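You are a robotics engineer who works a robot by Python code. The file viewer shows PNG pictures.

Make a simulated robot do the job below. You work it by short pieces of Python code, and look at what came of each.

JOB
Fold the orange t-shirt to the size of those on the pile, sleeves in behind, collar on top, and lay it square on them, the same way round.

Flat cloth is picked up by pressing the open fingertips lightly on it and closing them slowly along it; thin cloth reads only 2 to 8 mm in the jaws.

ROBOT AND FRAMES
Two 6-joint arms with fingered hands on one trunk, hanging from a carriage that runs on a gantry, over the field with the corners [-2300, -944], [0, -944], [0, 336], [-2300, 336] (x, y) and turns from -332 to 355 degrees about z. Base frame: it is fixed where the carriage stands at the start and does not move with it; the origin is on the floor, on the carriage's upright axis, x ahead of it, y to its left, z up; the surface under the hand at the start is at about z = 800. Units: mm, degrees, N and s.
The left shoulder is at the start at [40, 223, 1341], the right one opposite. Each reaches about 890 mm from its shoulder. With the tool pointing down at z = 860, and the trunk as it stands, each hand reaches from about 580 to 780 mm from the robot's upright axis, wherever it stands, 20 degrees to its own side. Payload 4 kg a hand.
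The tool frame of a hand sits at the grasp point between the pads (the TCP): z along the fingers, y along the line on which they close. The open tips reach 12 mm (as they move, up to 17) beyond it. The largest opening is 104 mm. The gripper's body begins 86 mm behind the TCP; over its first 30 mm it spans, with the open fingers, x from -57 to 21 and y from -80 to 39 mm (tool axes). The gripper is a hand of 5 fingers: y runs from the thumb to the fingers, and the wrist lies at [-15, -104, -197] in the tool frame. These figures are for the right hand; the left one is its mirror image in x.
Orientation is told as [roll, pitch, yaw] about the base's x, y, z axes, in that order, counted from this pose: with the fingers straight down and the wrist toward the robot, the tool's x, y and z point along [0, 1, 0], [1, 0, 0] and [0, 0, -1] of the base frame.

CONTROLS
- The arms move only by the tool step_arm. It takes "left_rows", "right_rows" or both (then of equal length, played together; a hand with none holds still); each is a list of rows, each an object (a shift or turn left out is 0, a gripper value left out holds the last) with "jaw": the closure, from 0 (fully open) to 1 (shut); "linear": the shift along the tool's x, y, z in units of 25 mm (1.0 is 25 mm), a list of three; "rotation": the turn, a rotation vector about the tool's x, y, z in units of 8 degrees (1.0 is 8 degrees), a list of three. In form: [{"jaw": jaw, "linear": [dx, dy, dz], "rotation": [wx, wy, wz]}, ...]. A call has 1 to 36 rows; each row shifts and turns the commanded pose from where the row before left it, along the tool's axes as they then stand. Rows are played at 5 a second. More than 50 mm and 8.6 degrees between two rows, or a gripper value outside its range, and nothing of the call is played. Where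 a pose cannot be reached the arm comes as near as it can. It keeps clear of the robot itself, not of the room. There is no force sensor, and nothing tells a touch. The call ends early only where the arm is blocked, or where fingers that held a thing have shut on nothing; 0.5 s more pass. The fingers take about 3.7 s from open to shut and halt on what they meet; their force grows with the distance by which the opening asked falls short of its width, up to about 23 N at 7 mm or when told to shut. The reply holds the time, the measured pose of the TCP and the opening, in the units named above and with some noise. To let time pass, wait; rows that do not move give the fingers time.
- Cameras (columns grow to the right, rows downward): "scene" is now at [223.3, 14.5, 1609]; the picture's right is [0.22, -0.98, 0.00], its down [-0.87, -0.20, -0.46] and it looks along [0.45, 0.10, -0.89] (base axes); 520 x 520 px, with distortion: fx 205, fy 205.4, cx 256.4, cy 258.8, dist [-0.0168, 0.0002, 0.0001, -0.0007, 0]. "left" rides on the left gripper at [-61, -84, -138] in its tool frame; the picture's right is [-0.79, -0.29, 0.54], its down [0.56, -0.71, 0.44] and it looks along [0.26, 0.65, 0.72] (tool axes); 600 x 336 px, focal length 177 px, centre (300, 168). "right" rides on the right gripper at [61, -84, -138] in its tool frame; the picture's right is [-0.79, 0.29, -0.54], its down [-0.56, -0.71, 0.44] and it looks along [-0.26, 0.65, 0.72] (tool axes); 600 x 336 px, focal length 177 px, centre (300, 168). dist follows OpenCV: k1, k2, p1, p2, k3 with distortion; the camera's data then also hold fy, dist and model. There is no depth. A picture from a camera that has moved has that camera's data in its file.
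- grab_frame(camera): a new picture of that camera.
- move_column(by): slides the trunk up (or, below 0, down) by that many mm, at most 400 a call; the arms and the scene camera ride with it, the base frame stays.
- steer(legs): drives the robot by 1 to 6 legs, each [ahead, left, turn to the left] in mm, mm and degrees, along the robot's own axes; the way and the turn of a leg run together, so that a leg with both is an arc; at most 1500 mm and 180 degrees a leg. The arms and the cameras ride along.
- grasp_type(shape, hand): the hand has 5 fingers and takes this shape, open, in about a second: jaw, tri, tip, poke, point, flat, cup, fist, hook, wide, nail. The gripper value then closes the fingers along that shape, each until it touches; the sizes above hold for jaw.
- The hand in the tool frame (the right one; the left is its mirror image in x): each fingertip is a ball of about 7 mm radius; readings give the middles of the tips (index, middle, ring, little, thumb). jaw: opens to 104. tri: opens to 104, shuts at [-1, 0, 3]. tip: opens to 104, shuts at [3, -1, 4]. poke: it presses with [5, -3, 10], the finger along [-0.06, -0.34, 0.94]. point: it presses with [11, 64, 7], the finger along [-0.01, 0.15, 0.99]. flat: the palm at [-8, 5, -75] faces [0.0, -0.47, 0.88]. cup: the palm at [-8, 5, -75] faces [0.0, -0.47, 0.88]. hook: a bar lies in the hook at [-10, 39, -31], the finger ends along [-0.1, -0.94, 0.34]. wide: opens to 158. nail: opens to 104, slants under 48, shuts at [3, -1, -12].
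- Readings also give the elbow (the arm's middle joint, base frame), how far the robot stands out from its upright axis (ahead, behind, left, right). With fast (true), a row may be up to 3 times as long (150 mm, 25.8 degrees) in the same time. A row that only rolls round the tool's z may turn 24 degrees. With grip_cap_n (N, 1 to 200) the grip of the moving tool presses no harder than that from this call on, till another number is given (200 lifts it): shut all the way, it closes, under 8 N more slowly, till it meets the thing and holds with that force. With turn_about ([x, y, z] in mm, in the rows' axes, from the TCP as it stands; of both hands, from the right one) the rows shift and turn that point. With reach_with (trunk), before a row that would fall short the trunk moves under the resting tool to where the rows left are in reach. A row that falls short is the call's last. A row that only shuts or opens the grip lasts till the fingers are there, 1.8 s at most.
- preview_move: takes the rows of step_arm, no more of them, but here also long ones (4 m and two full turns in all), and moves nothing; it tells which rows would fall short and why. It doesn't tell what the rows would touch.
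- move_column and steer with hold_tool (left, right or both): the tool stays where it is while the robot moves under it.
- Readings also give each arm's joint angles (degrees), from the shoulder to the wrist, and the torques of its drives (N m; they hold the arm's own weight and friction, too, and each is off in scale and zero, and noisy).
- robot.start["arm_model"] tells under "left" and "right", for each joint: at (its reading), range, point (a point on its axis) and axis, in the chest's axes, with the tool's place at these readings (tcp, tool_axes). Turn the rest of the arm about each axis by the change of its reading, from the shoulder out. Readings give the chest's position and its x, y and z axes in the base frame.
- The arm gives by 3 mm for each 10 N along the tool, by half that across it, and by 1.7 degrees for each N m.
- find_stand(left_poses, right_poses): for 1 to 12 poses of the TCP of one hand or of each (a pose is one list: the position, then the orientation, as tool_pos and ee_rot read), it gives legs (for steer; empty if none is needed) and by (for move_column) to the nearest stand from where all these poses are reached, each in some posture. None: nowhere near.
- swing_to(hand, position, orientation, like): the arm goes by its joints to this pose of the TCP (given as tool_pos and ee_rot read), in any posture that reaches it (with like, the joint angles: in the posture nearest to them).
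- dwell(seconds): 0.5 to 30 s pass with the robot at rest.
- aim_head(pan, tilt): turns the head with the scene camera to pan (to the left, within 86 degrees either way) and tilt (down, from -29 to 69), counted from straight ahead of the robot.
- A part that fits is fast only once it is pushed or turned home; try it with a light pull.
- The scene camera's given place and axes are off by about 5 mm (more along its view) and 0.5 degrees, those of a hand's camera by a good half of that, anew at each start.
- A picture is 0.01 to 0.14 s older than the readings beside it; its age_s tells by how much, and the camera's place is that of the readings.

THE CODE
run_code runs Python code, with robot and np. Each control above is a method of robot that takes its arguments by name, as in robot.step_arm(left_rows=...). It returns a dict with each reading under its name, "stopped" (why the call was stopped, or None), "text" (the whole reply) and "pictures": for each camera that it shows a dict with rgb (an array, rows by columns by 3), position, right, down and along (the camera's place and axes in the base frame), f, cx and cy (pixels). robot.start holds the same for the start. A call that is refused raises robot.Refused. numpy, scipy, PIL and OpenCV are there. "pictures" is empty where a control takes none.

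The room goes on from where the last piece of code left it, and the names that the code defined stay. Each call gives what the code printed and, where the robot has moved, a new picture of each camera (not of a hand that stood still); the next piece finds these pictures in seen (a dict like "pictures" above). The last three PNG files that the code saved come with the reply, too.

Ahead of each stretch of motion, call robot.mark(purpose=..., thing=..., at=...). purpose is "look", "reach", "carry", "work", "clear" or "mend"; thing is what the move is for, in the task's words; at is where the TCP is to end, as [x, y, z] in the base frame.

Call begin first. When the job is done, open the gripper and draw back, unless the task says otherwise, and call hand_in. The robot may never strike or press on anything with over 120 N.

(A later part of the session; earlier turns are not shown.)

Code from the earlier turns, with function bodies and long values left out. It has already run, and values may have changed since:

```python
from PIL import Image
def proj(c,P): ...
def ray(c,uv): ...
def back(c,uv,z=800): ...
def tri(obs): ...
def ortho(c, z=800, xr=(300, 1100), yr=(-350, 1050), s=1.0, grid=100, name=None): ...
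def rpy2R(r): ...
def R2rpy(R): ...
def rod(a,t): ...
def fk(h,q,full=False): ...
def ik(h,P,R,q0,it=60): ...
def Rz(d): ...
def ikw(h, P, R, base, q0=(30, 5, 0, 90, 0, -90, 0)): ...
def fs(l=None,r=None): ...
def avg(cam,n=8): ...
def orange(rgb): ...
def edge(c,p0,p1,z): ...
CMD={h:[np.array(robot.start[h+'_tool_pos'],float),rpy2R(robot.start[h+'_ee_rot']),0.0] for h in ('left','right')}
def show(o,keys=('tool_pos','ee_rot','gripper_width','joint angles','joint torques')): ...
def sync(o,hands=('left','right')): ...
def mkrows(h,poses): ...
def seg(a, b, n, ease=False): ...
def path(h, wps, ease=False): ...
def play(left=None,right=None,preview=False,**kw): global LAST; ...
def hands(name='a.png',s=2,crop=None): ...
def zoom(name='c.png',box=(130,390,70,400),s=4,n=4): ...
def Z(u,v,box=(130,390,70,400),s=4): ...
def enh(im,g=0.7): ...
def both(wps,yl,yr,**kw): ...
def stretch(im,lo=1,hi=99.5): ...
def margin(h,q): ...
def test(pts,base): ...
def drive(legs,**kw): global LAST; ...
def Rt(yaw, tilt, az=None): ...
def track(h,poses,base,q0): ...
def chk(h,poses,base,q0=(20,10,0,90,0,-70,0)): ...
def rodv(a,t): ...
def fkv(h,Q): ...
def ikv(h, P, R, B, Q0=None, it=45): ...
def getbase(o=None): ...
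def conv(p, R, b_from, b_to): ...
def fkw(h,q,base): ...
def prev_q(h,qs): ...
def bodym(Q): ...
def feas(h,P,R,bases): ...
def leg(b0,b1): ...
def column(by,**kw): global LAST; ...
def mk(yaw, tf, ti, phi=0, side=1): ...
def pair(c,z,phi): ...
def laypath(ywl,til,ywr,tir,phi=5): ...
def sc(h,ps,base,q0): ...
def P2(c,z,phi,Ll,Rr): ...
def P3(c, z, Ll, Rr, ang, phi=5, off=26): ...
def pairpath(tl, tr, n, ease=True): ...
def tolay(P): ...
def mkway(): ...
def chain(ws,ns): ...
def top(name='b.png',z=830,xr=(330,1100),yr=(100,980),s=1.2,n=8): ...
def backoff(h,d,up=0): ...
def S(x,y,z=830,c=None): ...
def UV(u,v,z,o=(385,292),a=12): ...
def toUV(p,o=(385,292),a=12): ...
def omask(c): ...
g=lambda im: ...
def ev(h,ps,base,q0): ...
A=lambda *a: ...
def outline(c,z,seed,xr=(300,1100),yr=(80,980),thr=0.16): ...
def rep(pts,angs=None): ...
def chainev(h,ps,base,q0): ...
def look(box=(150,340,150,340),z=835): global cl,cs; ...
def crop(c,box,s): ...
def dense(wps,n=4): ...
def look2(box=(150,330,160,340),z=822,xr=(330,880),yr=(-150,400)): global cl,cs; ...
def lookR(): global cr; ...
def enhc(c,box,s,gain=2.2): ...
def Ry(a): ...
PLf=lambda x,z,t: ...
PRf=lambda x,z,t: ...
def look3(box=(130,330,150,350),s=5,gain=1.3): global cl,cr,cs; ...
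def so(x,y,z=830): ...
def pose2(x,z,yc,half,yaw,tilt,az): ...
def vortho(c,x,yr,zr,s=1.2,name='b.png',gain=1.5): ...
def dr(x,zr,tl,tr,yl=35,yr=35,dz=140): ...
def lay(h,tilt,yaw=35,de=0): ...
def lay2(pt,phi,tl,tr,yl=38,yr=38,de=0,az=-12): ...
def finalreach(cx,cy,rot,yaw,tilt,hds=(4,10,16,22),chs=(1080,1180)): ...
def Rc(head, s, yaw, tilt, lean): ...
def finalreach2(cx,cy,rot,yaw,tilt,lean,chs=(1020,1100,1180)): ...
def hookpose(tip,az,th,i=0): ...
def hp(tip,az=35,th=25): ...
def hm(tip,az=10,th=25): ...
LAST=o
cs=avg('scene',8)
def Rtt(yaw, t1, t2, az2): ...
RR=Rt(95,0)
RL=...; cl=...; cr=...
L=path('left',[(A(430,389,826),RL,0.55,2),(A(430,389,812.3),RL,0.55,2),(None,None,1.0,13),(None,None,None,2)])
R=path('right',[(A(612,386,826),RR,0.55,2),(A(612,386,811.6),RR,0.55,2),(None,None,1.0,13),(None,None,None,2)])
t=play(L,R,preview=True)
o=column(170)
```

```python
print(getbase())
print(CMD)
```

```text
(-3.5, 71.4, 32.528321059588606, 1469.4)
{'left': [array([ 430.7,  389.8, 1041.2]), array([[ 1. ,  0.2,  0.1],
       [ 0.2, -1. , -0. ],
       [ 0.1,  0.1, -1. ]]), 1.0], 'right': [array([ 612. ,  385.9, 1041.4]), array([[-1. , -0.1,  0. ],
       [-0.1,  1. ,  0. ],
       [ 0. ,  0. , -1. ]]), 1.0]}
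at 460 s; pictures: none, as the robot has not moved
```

```python
look3(box=(60,400,100,480),s=3)
show(LAST)
ortho(cs,800,(300,1100),(-350,1000),0.9,100,'b.png')
print(cs['position'],cs['along'])
```

```text
t 459.4 stopped None base [-3.4, 70.7, 32.7] chest [-3.5, 71.4, 1469.4]
  left [430.7, 389.8, 1041.2] [7.0, -3.8, -78.4] 6.6 [34.2, -14.8, 0.0, 72.2, 30.7, -107.7, -94.9] [18.17, -6.02, 0.58, 7.96, 0.2, 0.2, -0.04] | cmd [ 430.7  389.8 1041.2]
  right [612.0, 385.9, 1041.4] [0.0, 0.0, 94.8] 6.3 [57.6, -10.2, 0.0, 29.7, 26.2, -67.1, -60.6] [20.67, -2.83, 0.25, 7.18, -0.23, 0.21, 0.07] | cmd [ 612.   385.9 1041.4]
[ 191.1  195.6 1743.4] [ 0.4  0.3 -0.8]
at 460 s; pictures: a.png, c.png, b.png
```

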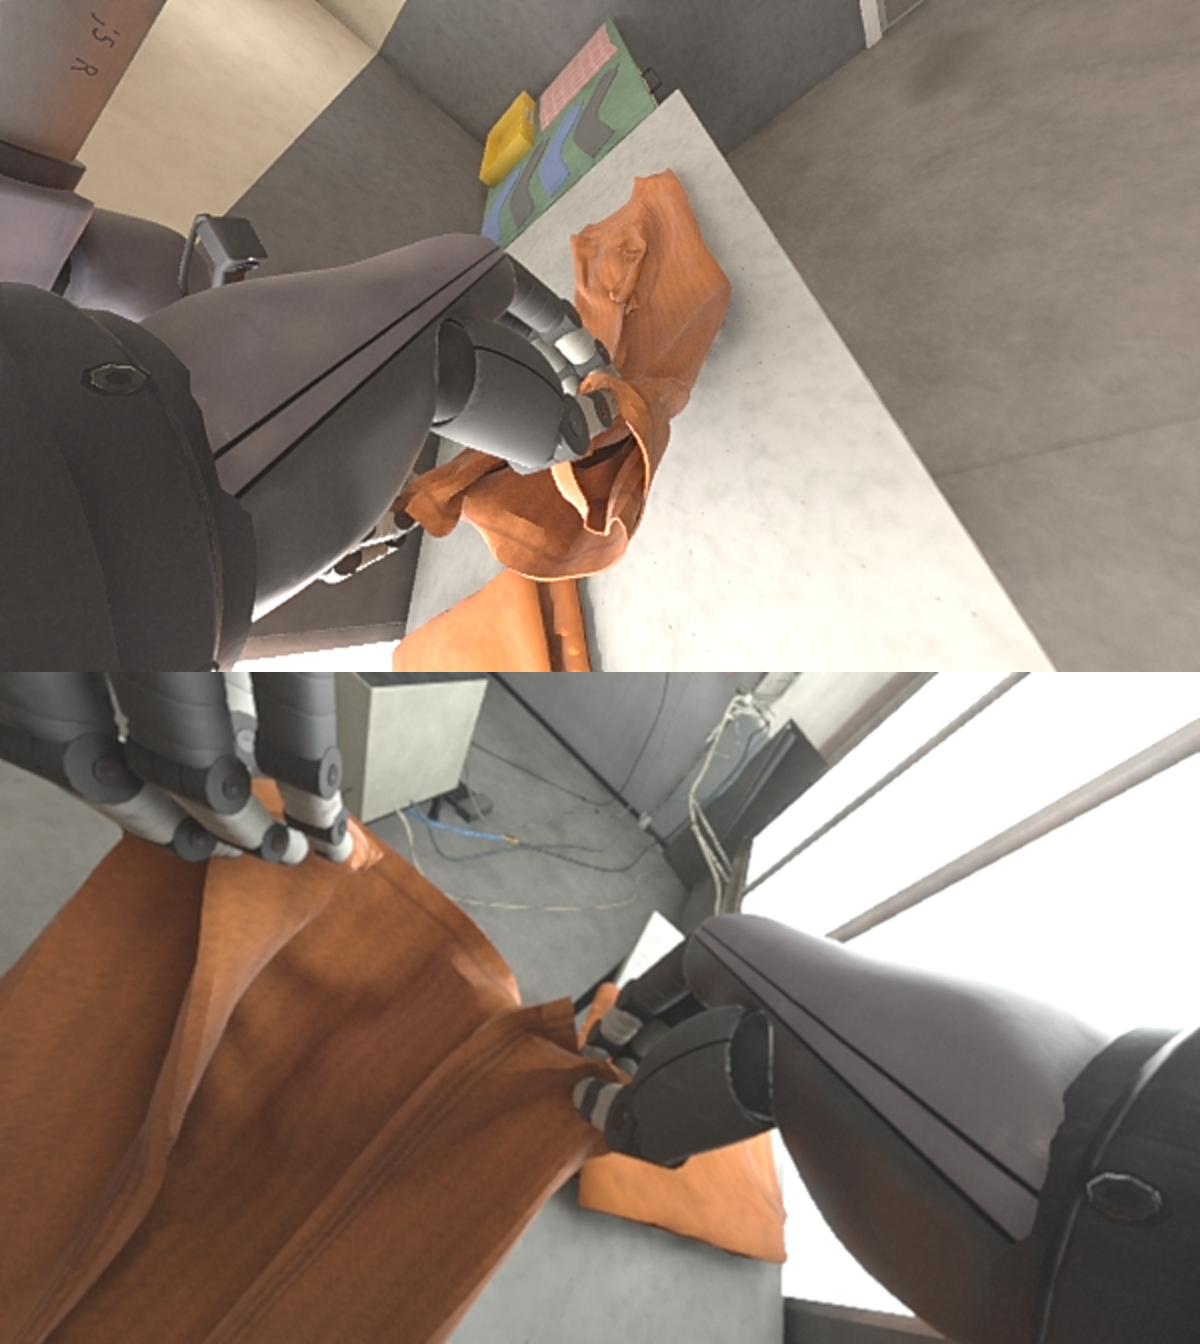

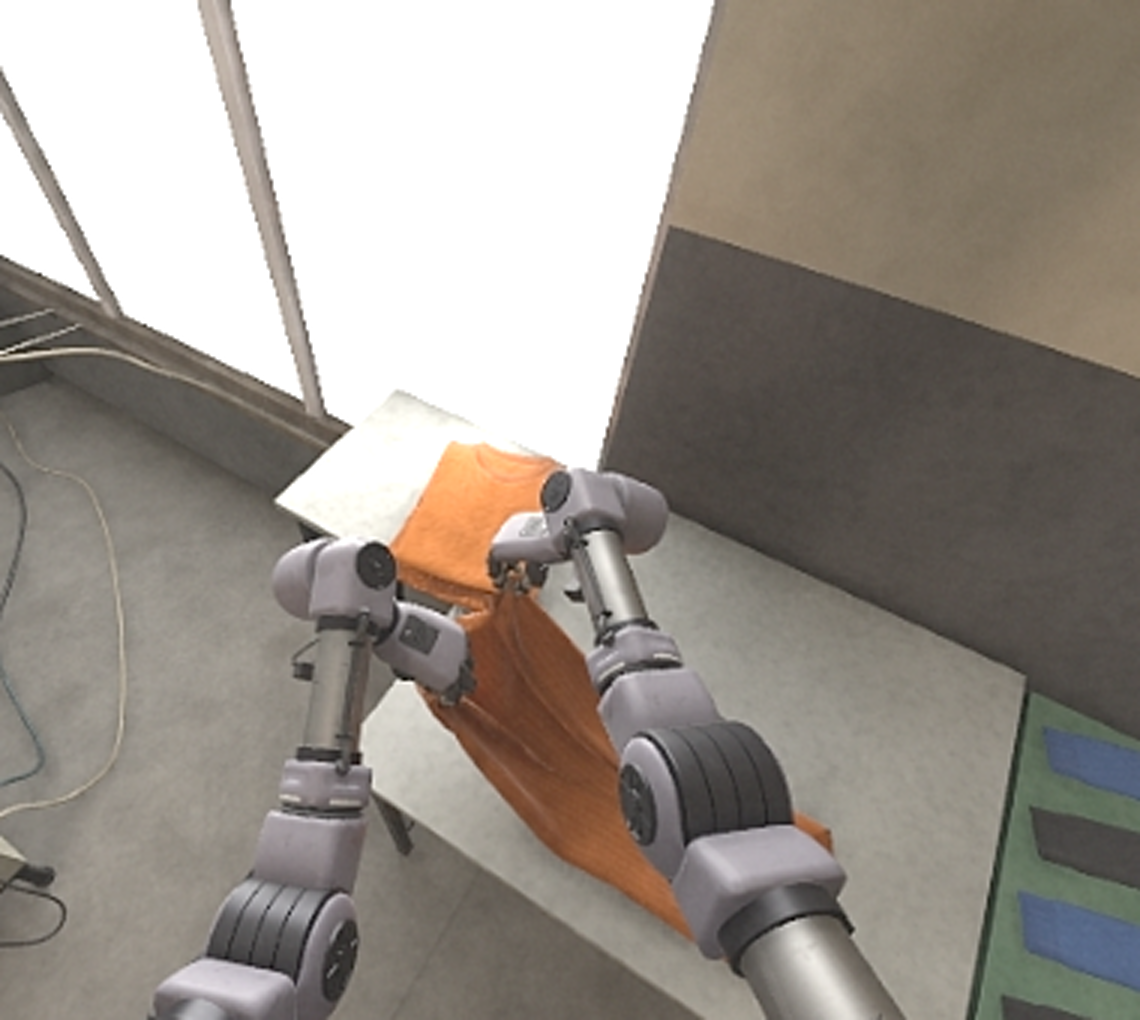

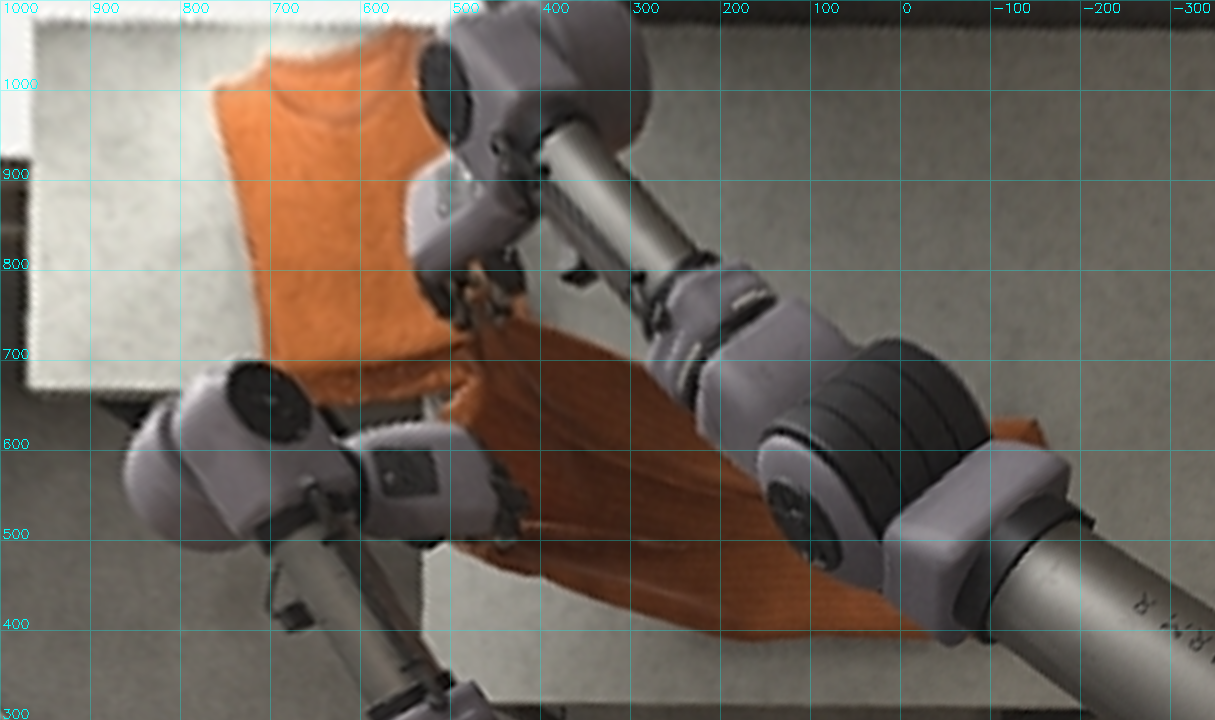

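```python
robot.mark(purpose="work",thing="orange t-shirt: fold the hem half over onto the collar half",at=[520,55,1041])
b0=getbase(); b1=(-3.4,b0[1]-335,b0[2],b0[3])
print(leg(b0,b1))
o=drive([leg(b0,b1)]); show(o)
look3(box=(130,400,100,480),s=3)
ortho(cs,800,(300,900),(-350,600),1.2,100,'b.png')
```

```text
[-180.05069063262226, -282.50090053434474, 0.0]
t 462.4 stopped None base [-2.3, -271.5, 32.9] chest [-0.2, -269.6, 1469.4]
  left [433.0, 50.3, 1042.0] [7.0, -3.8, -78.2] 6.6 [34.2, -14.8, 0.0, 72.3, 30.6, -107.7, -94.9] [18.11, -5.37, 0.8, 7.5, 0.16, 0.25, -0.07] | cmd [ 433.    50.3 1042. ]
  right [613.8, 47.4, 1041.9] [-0.1, 0.0, 95.0] 5.9 [57.5, -10.2, 0.0, 30.1, 26.1, -67.2, -60.5] [21.26, -2.27, 0.22, 6.83, -0.21, 0.25, 0.02] | cmd [ 613.8   47.4 1041.9]
at 463 s; pictures: scene, right, left, a.png, c.png, b.png
```

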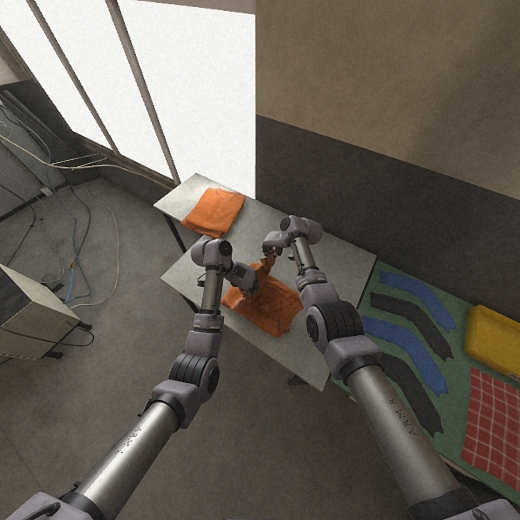

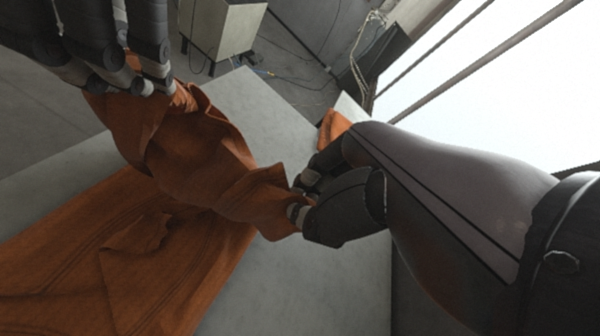

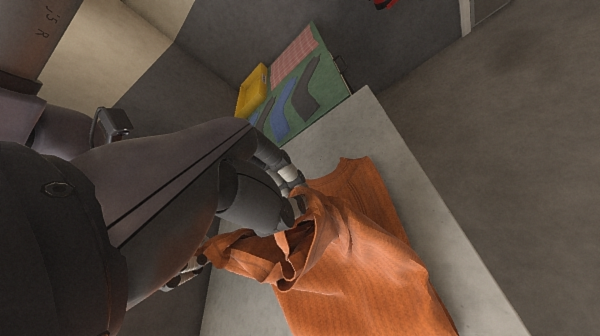

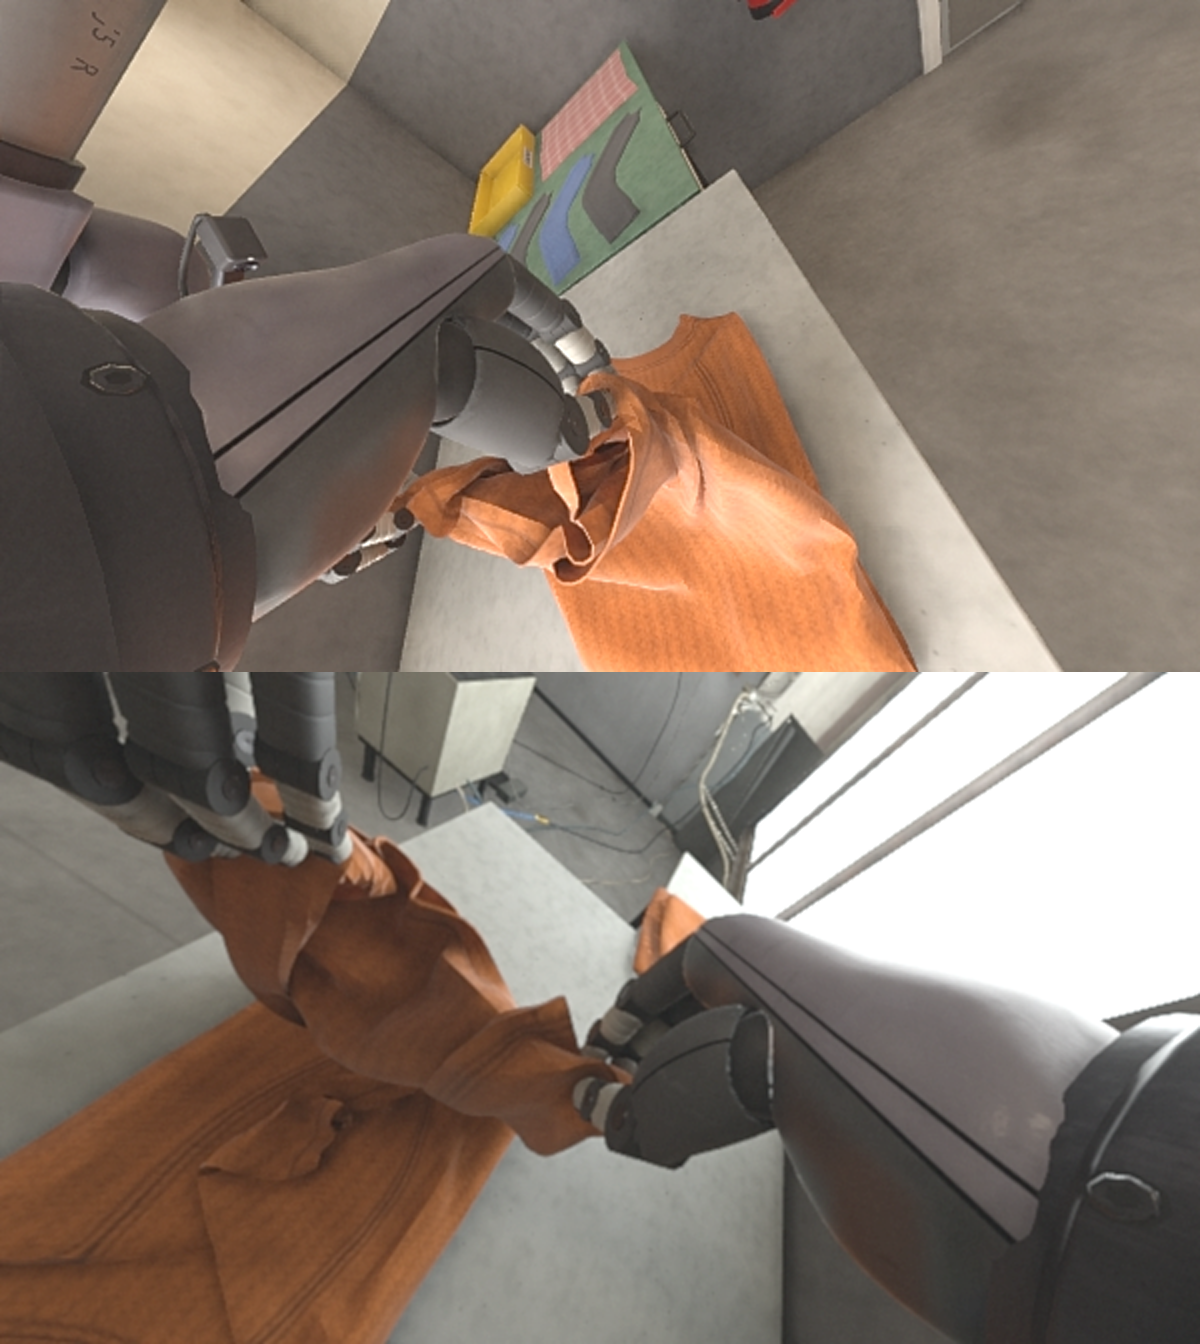

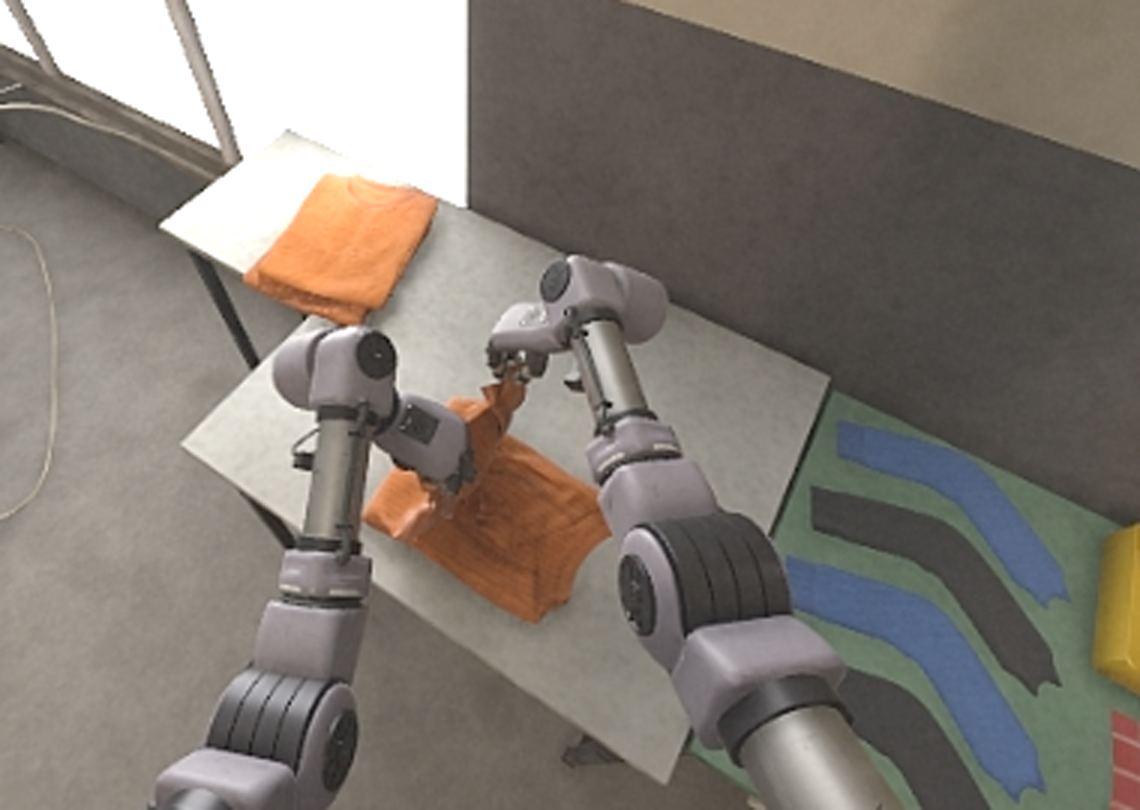

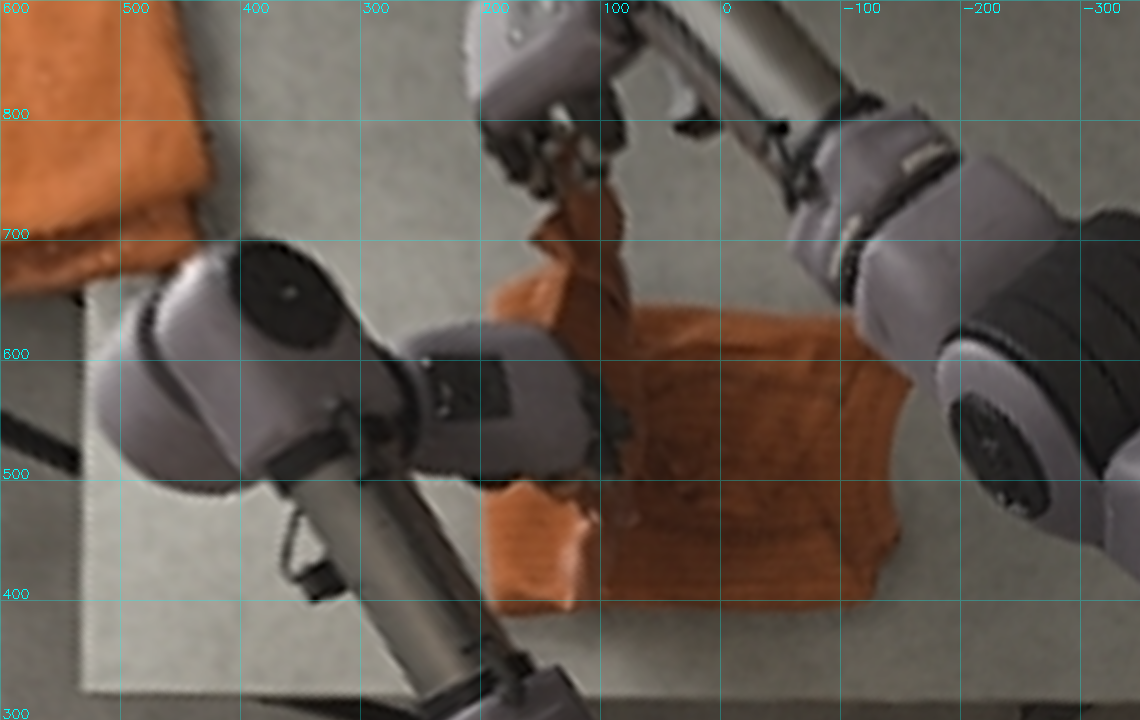

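```python
robot.mark(purpose="work",thing="orange t-shirt: lay the hem half down on the collar half",at=[520,-75,925])
b0=getbase(); b1=(-3.0,b0[1]-50,b0[2],b0[3])
o=drive([leg(b0,b1)]); show(o)
o=column(-115); show(o)
b0=getbase(); b1=(-3.0,b0[1]-70,b0[2],b0[3])
o=drive([leg(b0,b1)]); show(o)
look3(box=(130,400,100,480),s=3)
ortho(cs,810,(300,900),(-350,600),1.2,100,'b.png')
```

```text
t 463.9 stopped None base [-3.2, -319.8, 33.0] chest [-2.7, -319.9, 1469.4]
  left [430.5, -0.0, 1041.9] [7.0, -3.8, -78.2] 6.6 [34.2, -14.8, 0.0, 72.3, 30.6, -107.7, -94.9] [17.49, -5.31, 1.06, 7.2, 0.19, 0.28, -0.11] | cmd [ 430.5   -0.  1041.9]
  right [611.4, -3.0, 1041.9] [-0.1, 0.0, 95.0] 5.9 [57.5, -10.2, 0.0, 30.1, 26.1, -67.2, -60.5] [20.94, -2.27, 0.19, 7.08, -0.21, 0.24, 0.03] | cmd [ 611.4   -3.  1041.9]
t 465.9 stopped None base [-3.2, -320.0, 33.0] chest [-2.5, -319.7, 1354.6]
  left [431.0, 0.5, 927.5] [7.0, -3.8, -78.2] 6.6 [34.3, -14.8, 0.0, 72.2, 30.7, -107.8, -94.9] [17.91, -5.07, 0.82, 7.07, 0.25, 0.31, -0.11] | cmd [431.    0.5 927.5]
  right [611.9, -2.7, 928.0] [-0.1, 0.0, 95.0] 5.9 [57.4, -10.2, 0.0, 30.4, 26.1, -67.4, -60.4] [20.58, -2.52, 0.27, 6.56, -0.13, 0.36, -0.02] | cmd [611.9  -2.7 928. ]
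t 467.4 stopped None base [-4.2, -388.4, 33.0] chest [-2.8, -390.0, 1354.6]
  left [430.2, -69.2, 927.1] [7.0, -3.8, -78.2] 6.6 [34.2, -14.8, 0.0, 72.2, 30.7, -107.7, -94.9] [17.4, -5.69, 0.75, 7.43, 0.19, 0.27, -0.07] | cmd [430.2 -69.2 927.1]
  right [611.2, -72.6, 927.4] [-0.1, 0.0, 95.0] 5.9 [57.4, -10.2, 0.0, 30.3, 26.1, -67.3, -60.5] [20.77, -2.5, 0.13, 6.62, -0.26, 0.27, 0.04] | cmd [611.2 -72.6 927.4]
at 467 s; pictures: scene, right, left, a.png, c.png, b.png
```

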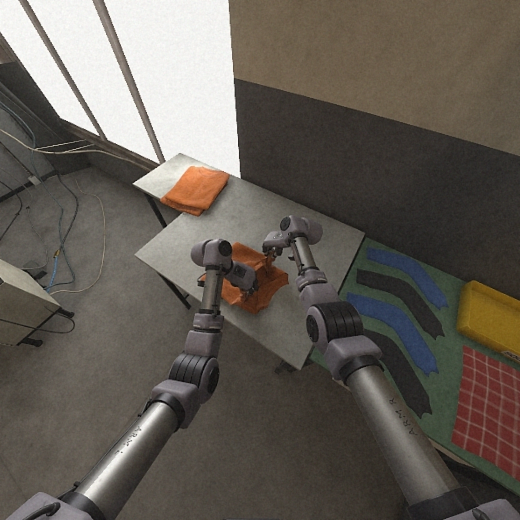

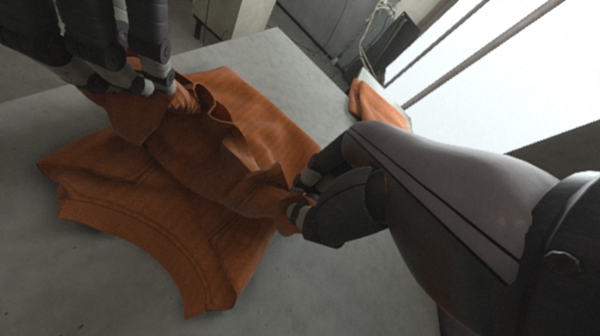

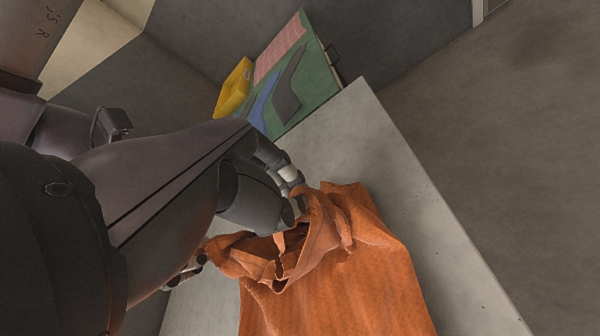

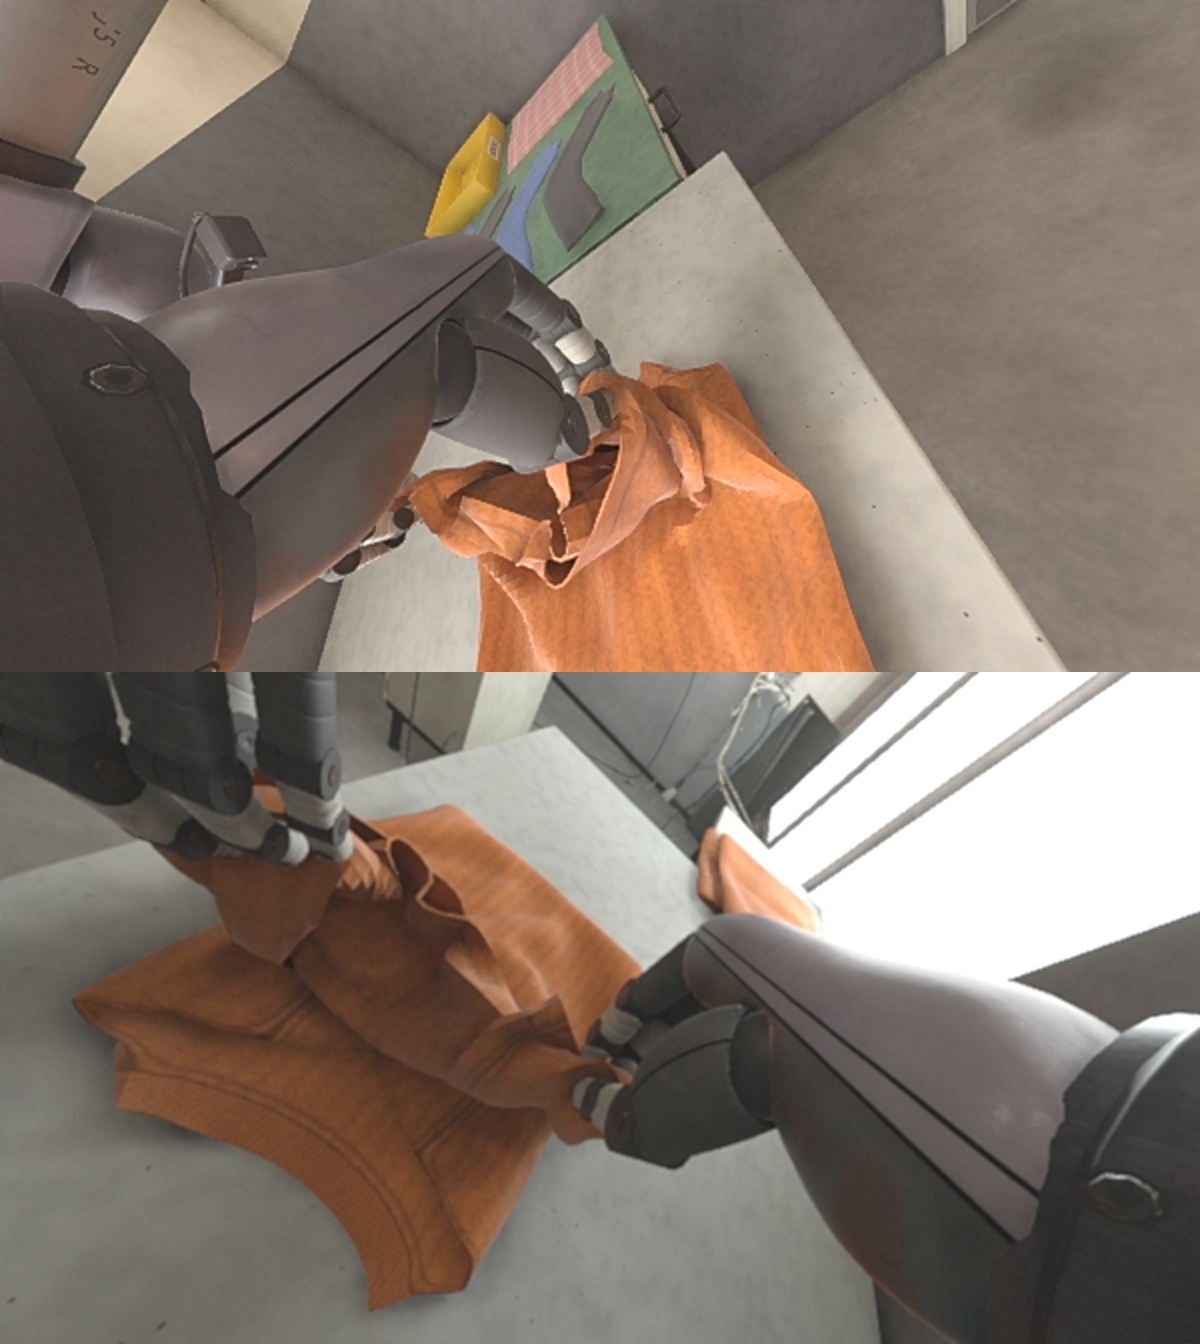

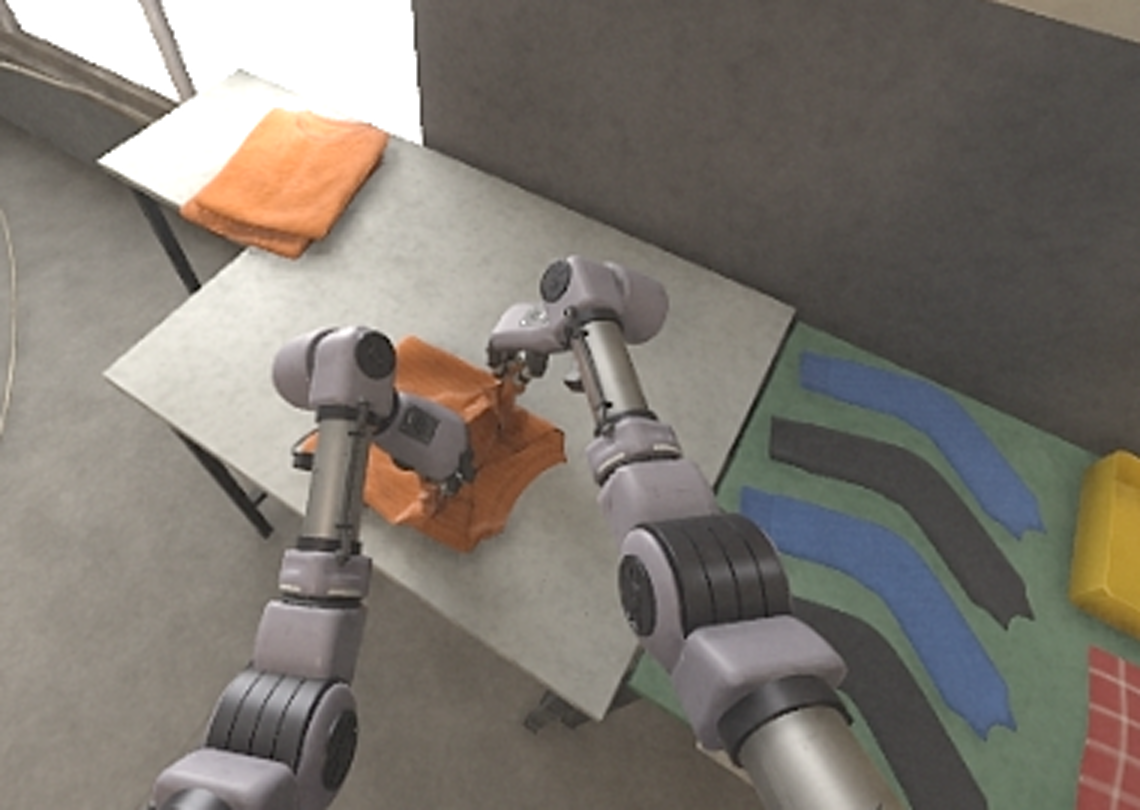

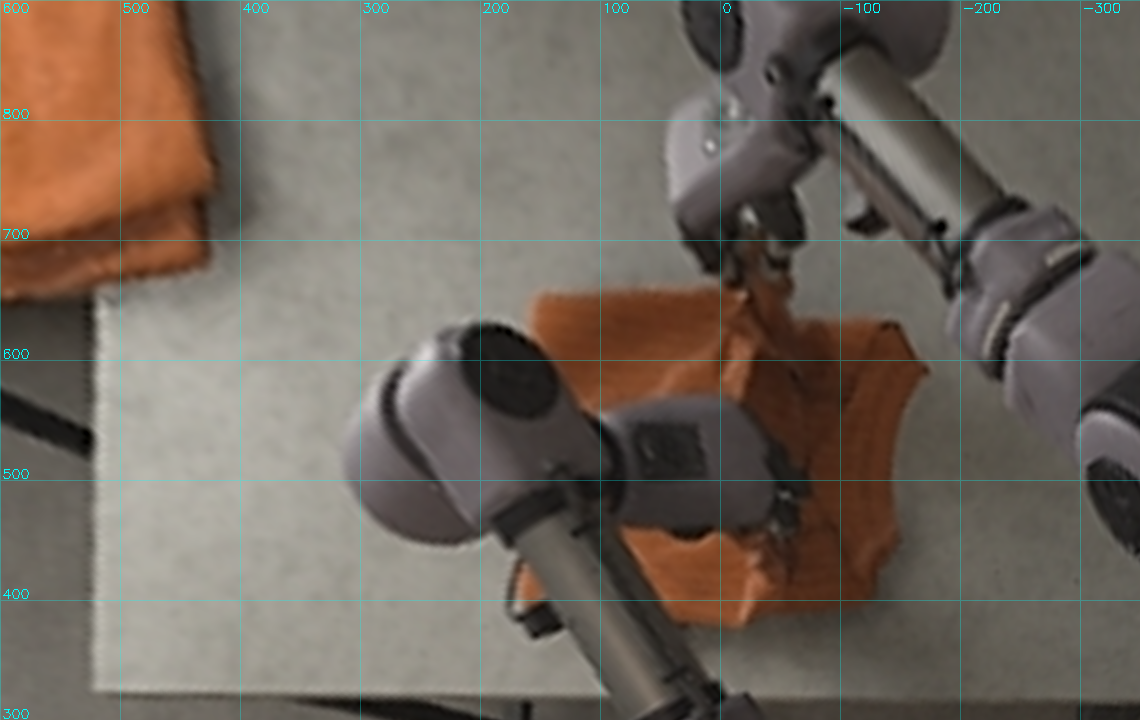

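```python
a=ortho(cr,810,(330,720),(-230,260),2,50)
b=ortho(cl,810,(330,720),(-230,260),2,50)
Image.fromarray(np.vstack([a,b])).save('a.png')
Image.fromarray(enhc(cs,(220,330,185,305),9,1.4)).save('c.png')
print(cr['position'],cl['position'],cs['position'])
```

```text
[ 557.4 -162.3 1064.2] [ 335.7    5.1 1049.9] [ 191.2 -265.2 1628.6]
at 467 s; pictures: a.png, c.png
```

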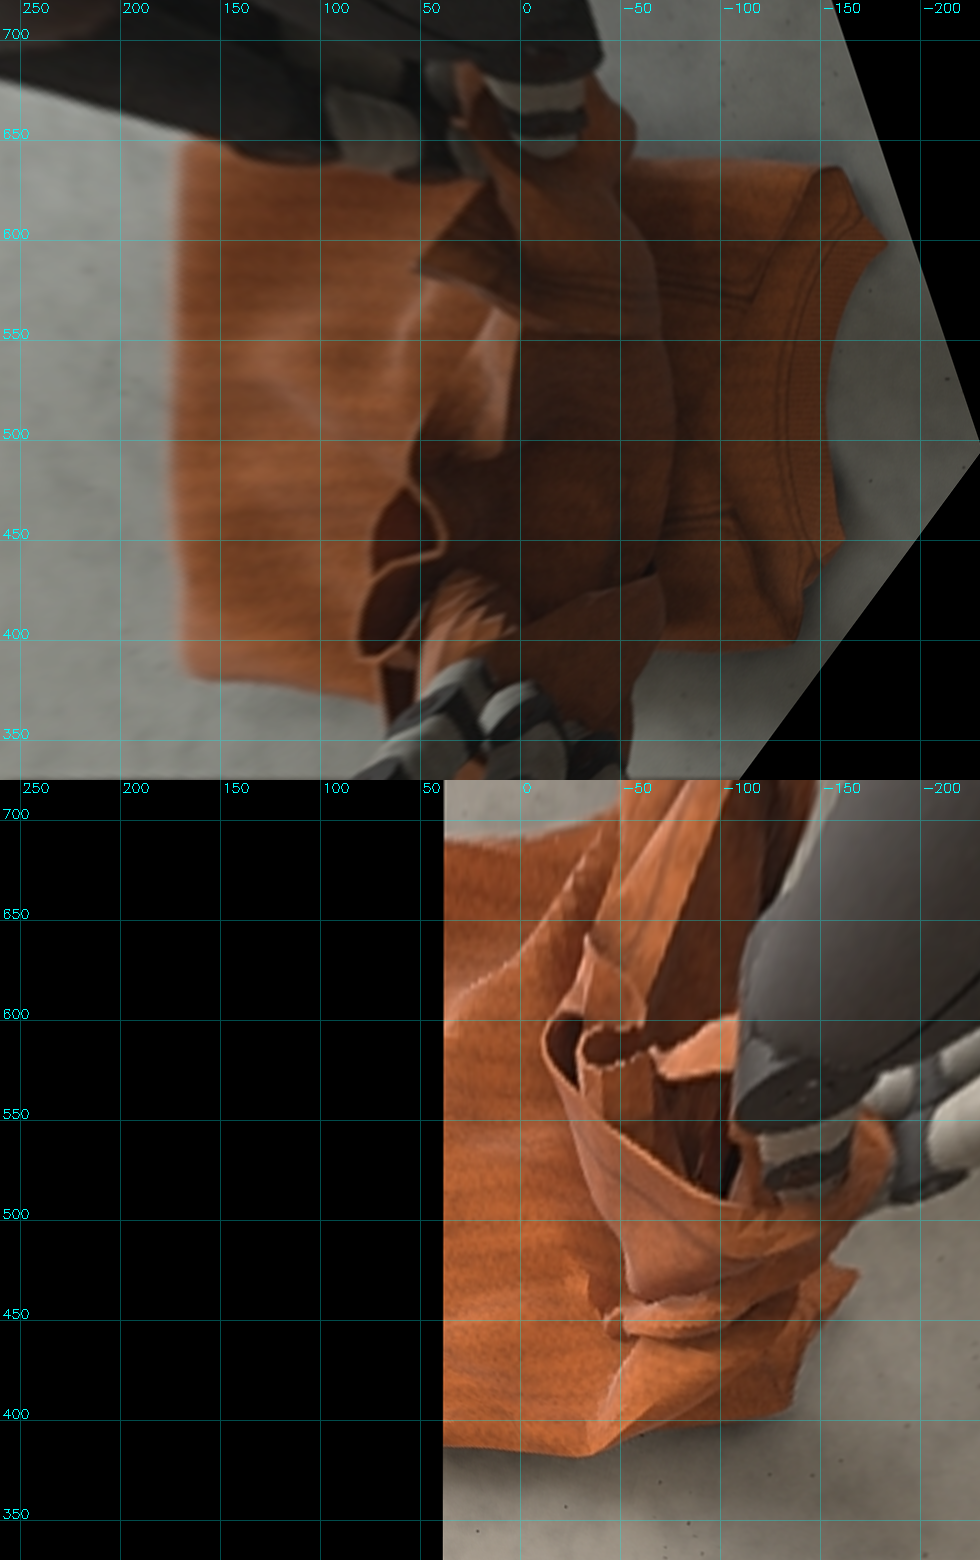

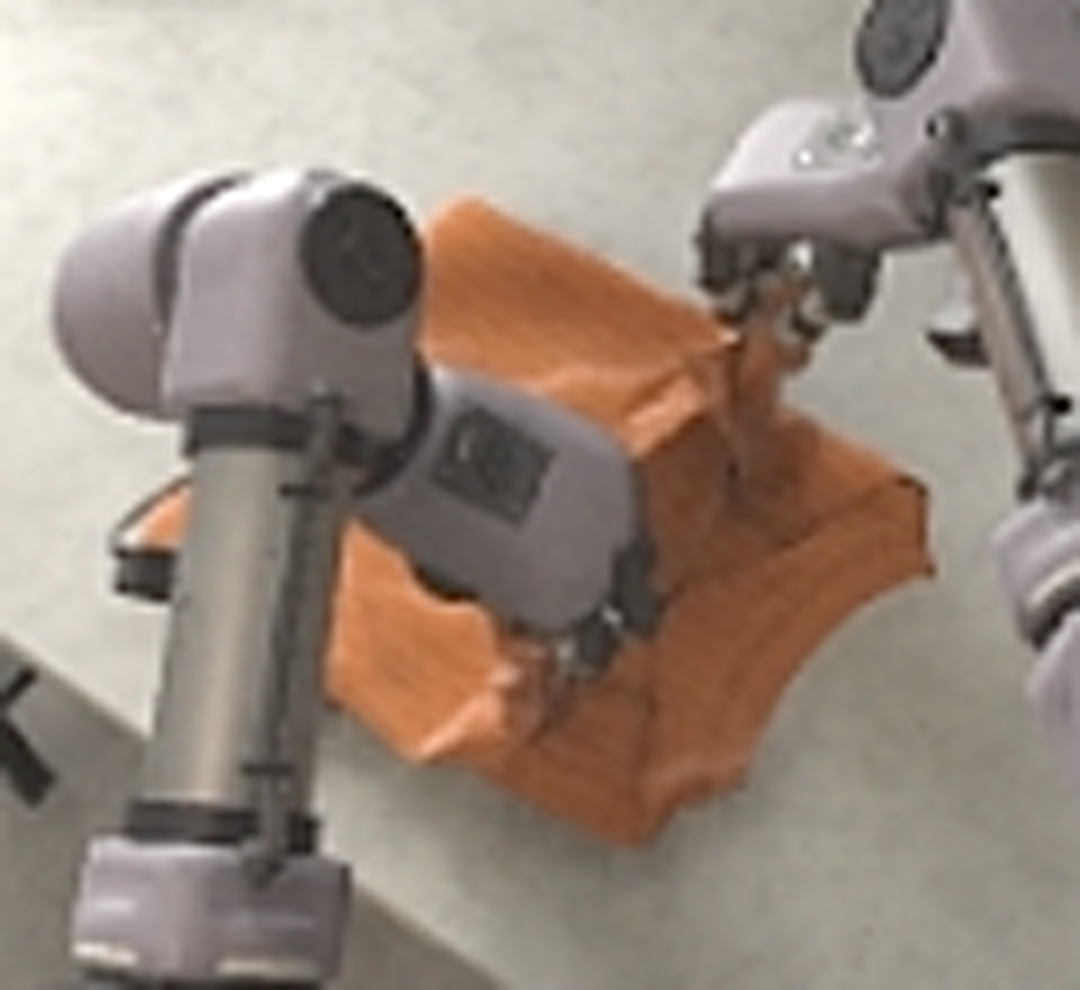

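```python
b=getbase()
for h,ps in (('left',[(A(430,-69,927),CMD['left'][1]),(A(430,-120,842),CMD['left'][1]),(A(430,-95,842),CMD['left'][1]),(A(430,-69,842),CMD['left'][1]),(A(430,-120,842),Rtt(-70,4,7,12)),(A(430,-120,842),Rtt(-85,4,7,12)),(A(430,-120,842),Rtt(-78,12,7,12))]),
             ('right',[(A(611,-72,927),CMD['right'][1]),(A(613,-128,840),CMD['right'][1]),(A(613,-128,840),Rt(95,12))])):
    m,Q,pts=ev(h,ps,b,LAST[h+'_joint angles'])
    for a,q in zip(m,Q): print(h,round(a,1),np.round(q))
L=path('left',[((430,-120,842),None,None,8)]);R=path('right',[((613,-128,840),None,None,8)])
print(play(L,R,preview=True))
```

```text
left 2.0 [  34.  -15.    0.   72.   31. -108.  -95.]
left -3.5 [  30.  -18.    0.   62.   25.  -95. -102.]
left 0.3 [  32.  -16.    0.   59.   28.  -95. -103.]
left 4.3 [  35.  -13.    0.   55.   31.  -94. -104.]
left -4.8 [ 27. -18.   0.  67.  26. -92. -96.]
left -2.2 [  33.  -18.    0.   56.   25.  -97. -107.]
left 1.5 [  32.  -15.    0.   57.   37.  -95. -104.]
right 12.7 [ 58. -10.   0.  30.  26. -67. -60.]
right -1.1 [ 57.  -5.   0.  16.  34. -56. -73.]
right 19.6 [ 49.  -2.   0.  29.  48. -60. -80.]
left hand would fall short: row 4, 5, 6, 7, 8 (row 4: the arm would meet the robot's body; short by 9.0 mm and 0.0 degrees; another posture of the arm reaches the last pose; with reach_with the robot looks for a place from which the rows are in reach)
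left fingertips at the last pose, as now bent (base frame): [[427.0, -134.0, 838.0], [442.0, -131.0, 840.0], [456.0, -121.0, 845.0], [473.0, -119.0, 860.0], [429.0, -122.0, 843.0]]
right fingertips at the last pose, as now bent (base frame): [[605.0, -116.0, 836.0], [622.0, -116.0, 836.0], [638.0, -120.0, 839.0], [657.0, -117.0, 852.0], [612.0, -131.0, 840.0]]
at 467 s; pictures: scene
```

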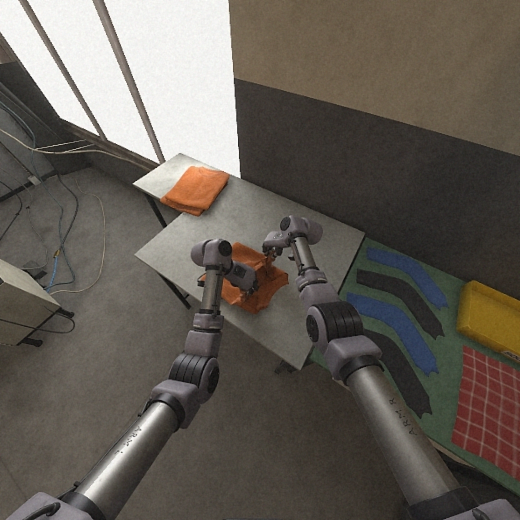

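```python
robot.mark(purpose="work",thing="orange t-shirt: lay the hem on the shoulder line",at=[520,-127,850])
o=column(-75); show(o)
b0=getbase(); b1=(-3.0,b0[1]-56,b0[2],b0[3])
o=drive([leg(b0,b1)]); show(o)
look3(box=(220,330,185,305),s=9)
a=ortho(cr,815,(330,720),(-230,260),2,50)
b=ortho(cs,815,(330,720),(-230,260),2,50)
Image.fromarray(np.vstack([a,b])).save('b.png')
```

```text
t 468.9 stopped None base [-4.2, -388.7, 33.0] chest [-2.5, -390.4, 1280.0]
  left [430.8, -69.8, 853.1] [7.1, -3.8, -78.2] 6.6 [34.2, -14.8, 0.0, 72.3, 30.7, -107.7, -94.9] [17.53, -5.03, 0.84, 7.12, 0.17, 0.34, -0.12] | cmd [430.8 -69.8 853.1]
  right [611.3, -73.0, 853.3] [-0.1, 0.0, 95.0] 5.9 [57.3, -10.2, 0.0, 30.6, 26.0, -67.5, -60.4] [20.78, -2.48, 0.15, 6.41, -0.1, 0.35, -0.01] | cmd [611.3 -73.  853.3]
t 470.4 stopped None base [-3.9, -446.1, 33.0] chest [-4.3, -444.1, 1280.0]
  left [428.1, -122.5, 852.5] [7.0, -3.8, -78.1] 6.6 [34.2, -14.8, 0.0, 72.2, 30.7, -107.7, -94.9] [17.52, -5.56, 0.79, 7.14, 0.24, 0.24, -0.05] | cmd [ 428.1 -122.5  852.5]
  right [609.2, -125.2, 852.5] [-0.1, 0.0, 95.1] 5.9 [57.6, -10.2, 0.0, 29.9, 26.1, -67.1, -60.6] [21.06, -2.44, 0.16, 6.45, -0.25, 0.26, 0.03] | cmd [ 609.2 -125.2  852.5]
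at 470 s; pictures: scene, right, left, a.png, c.png, b.png
```

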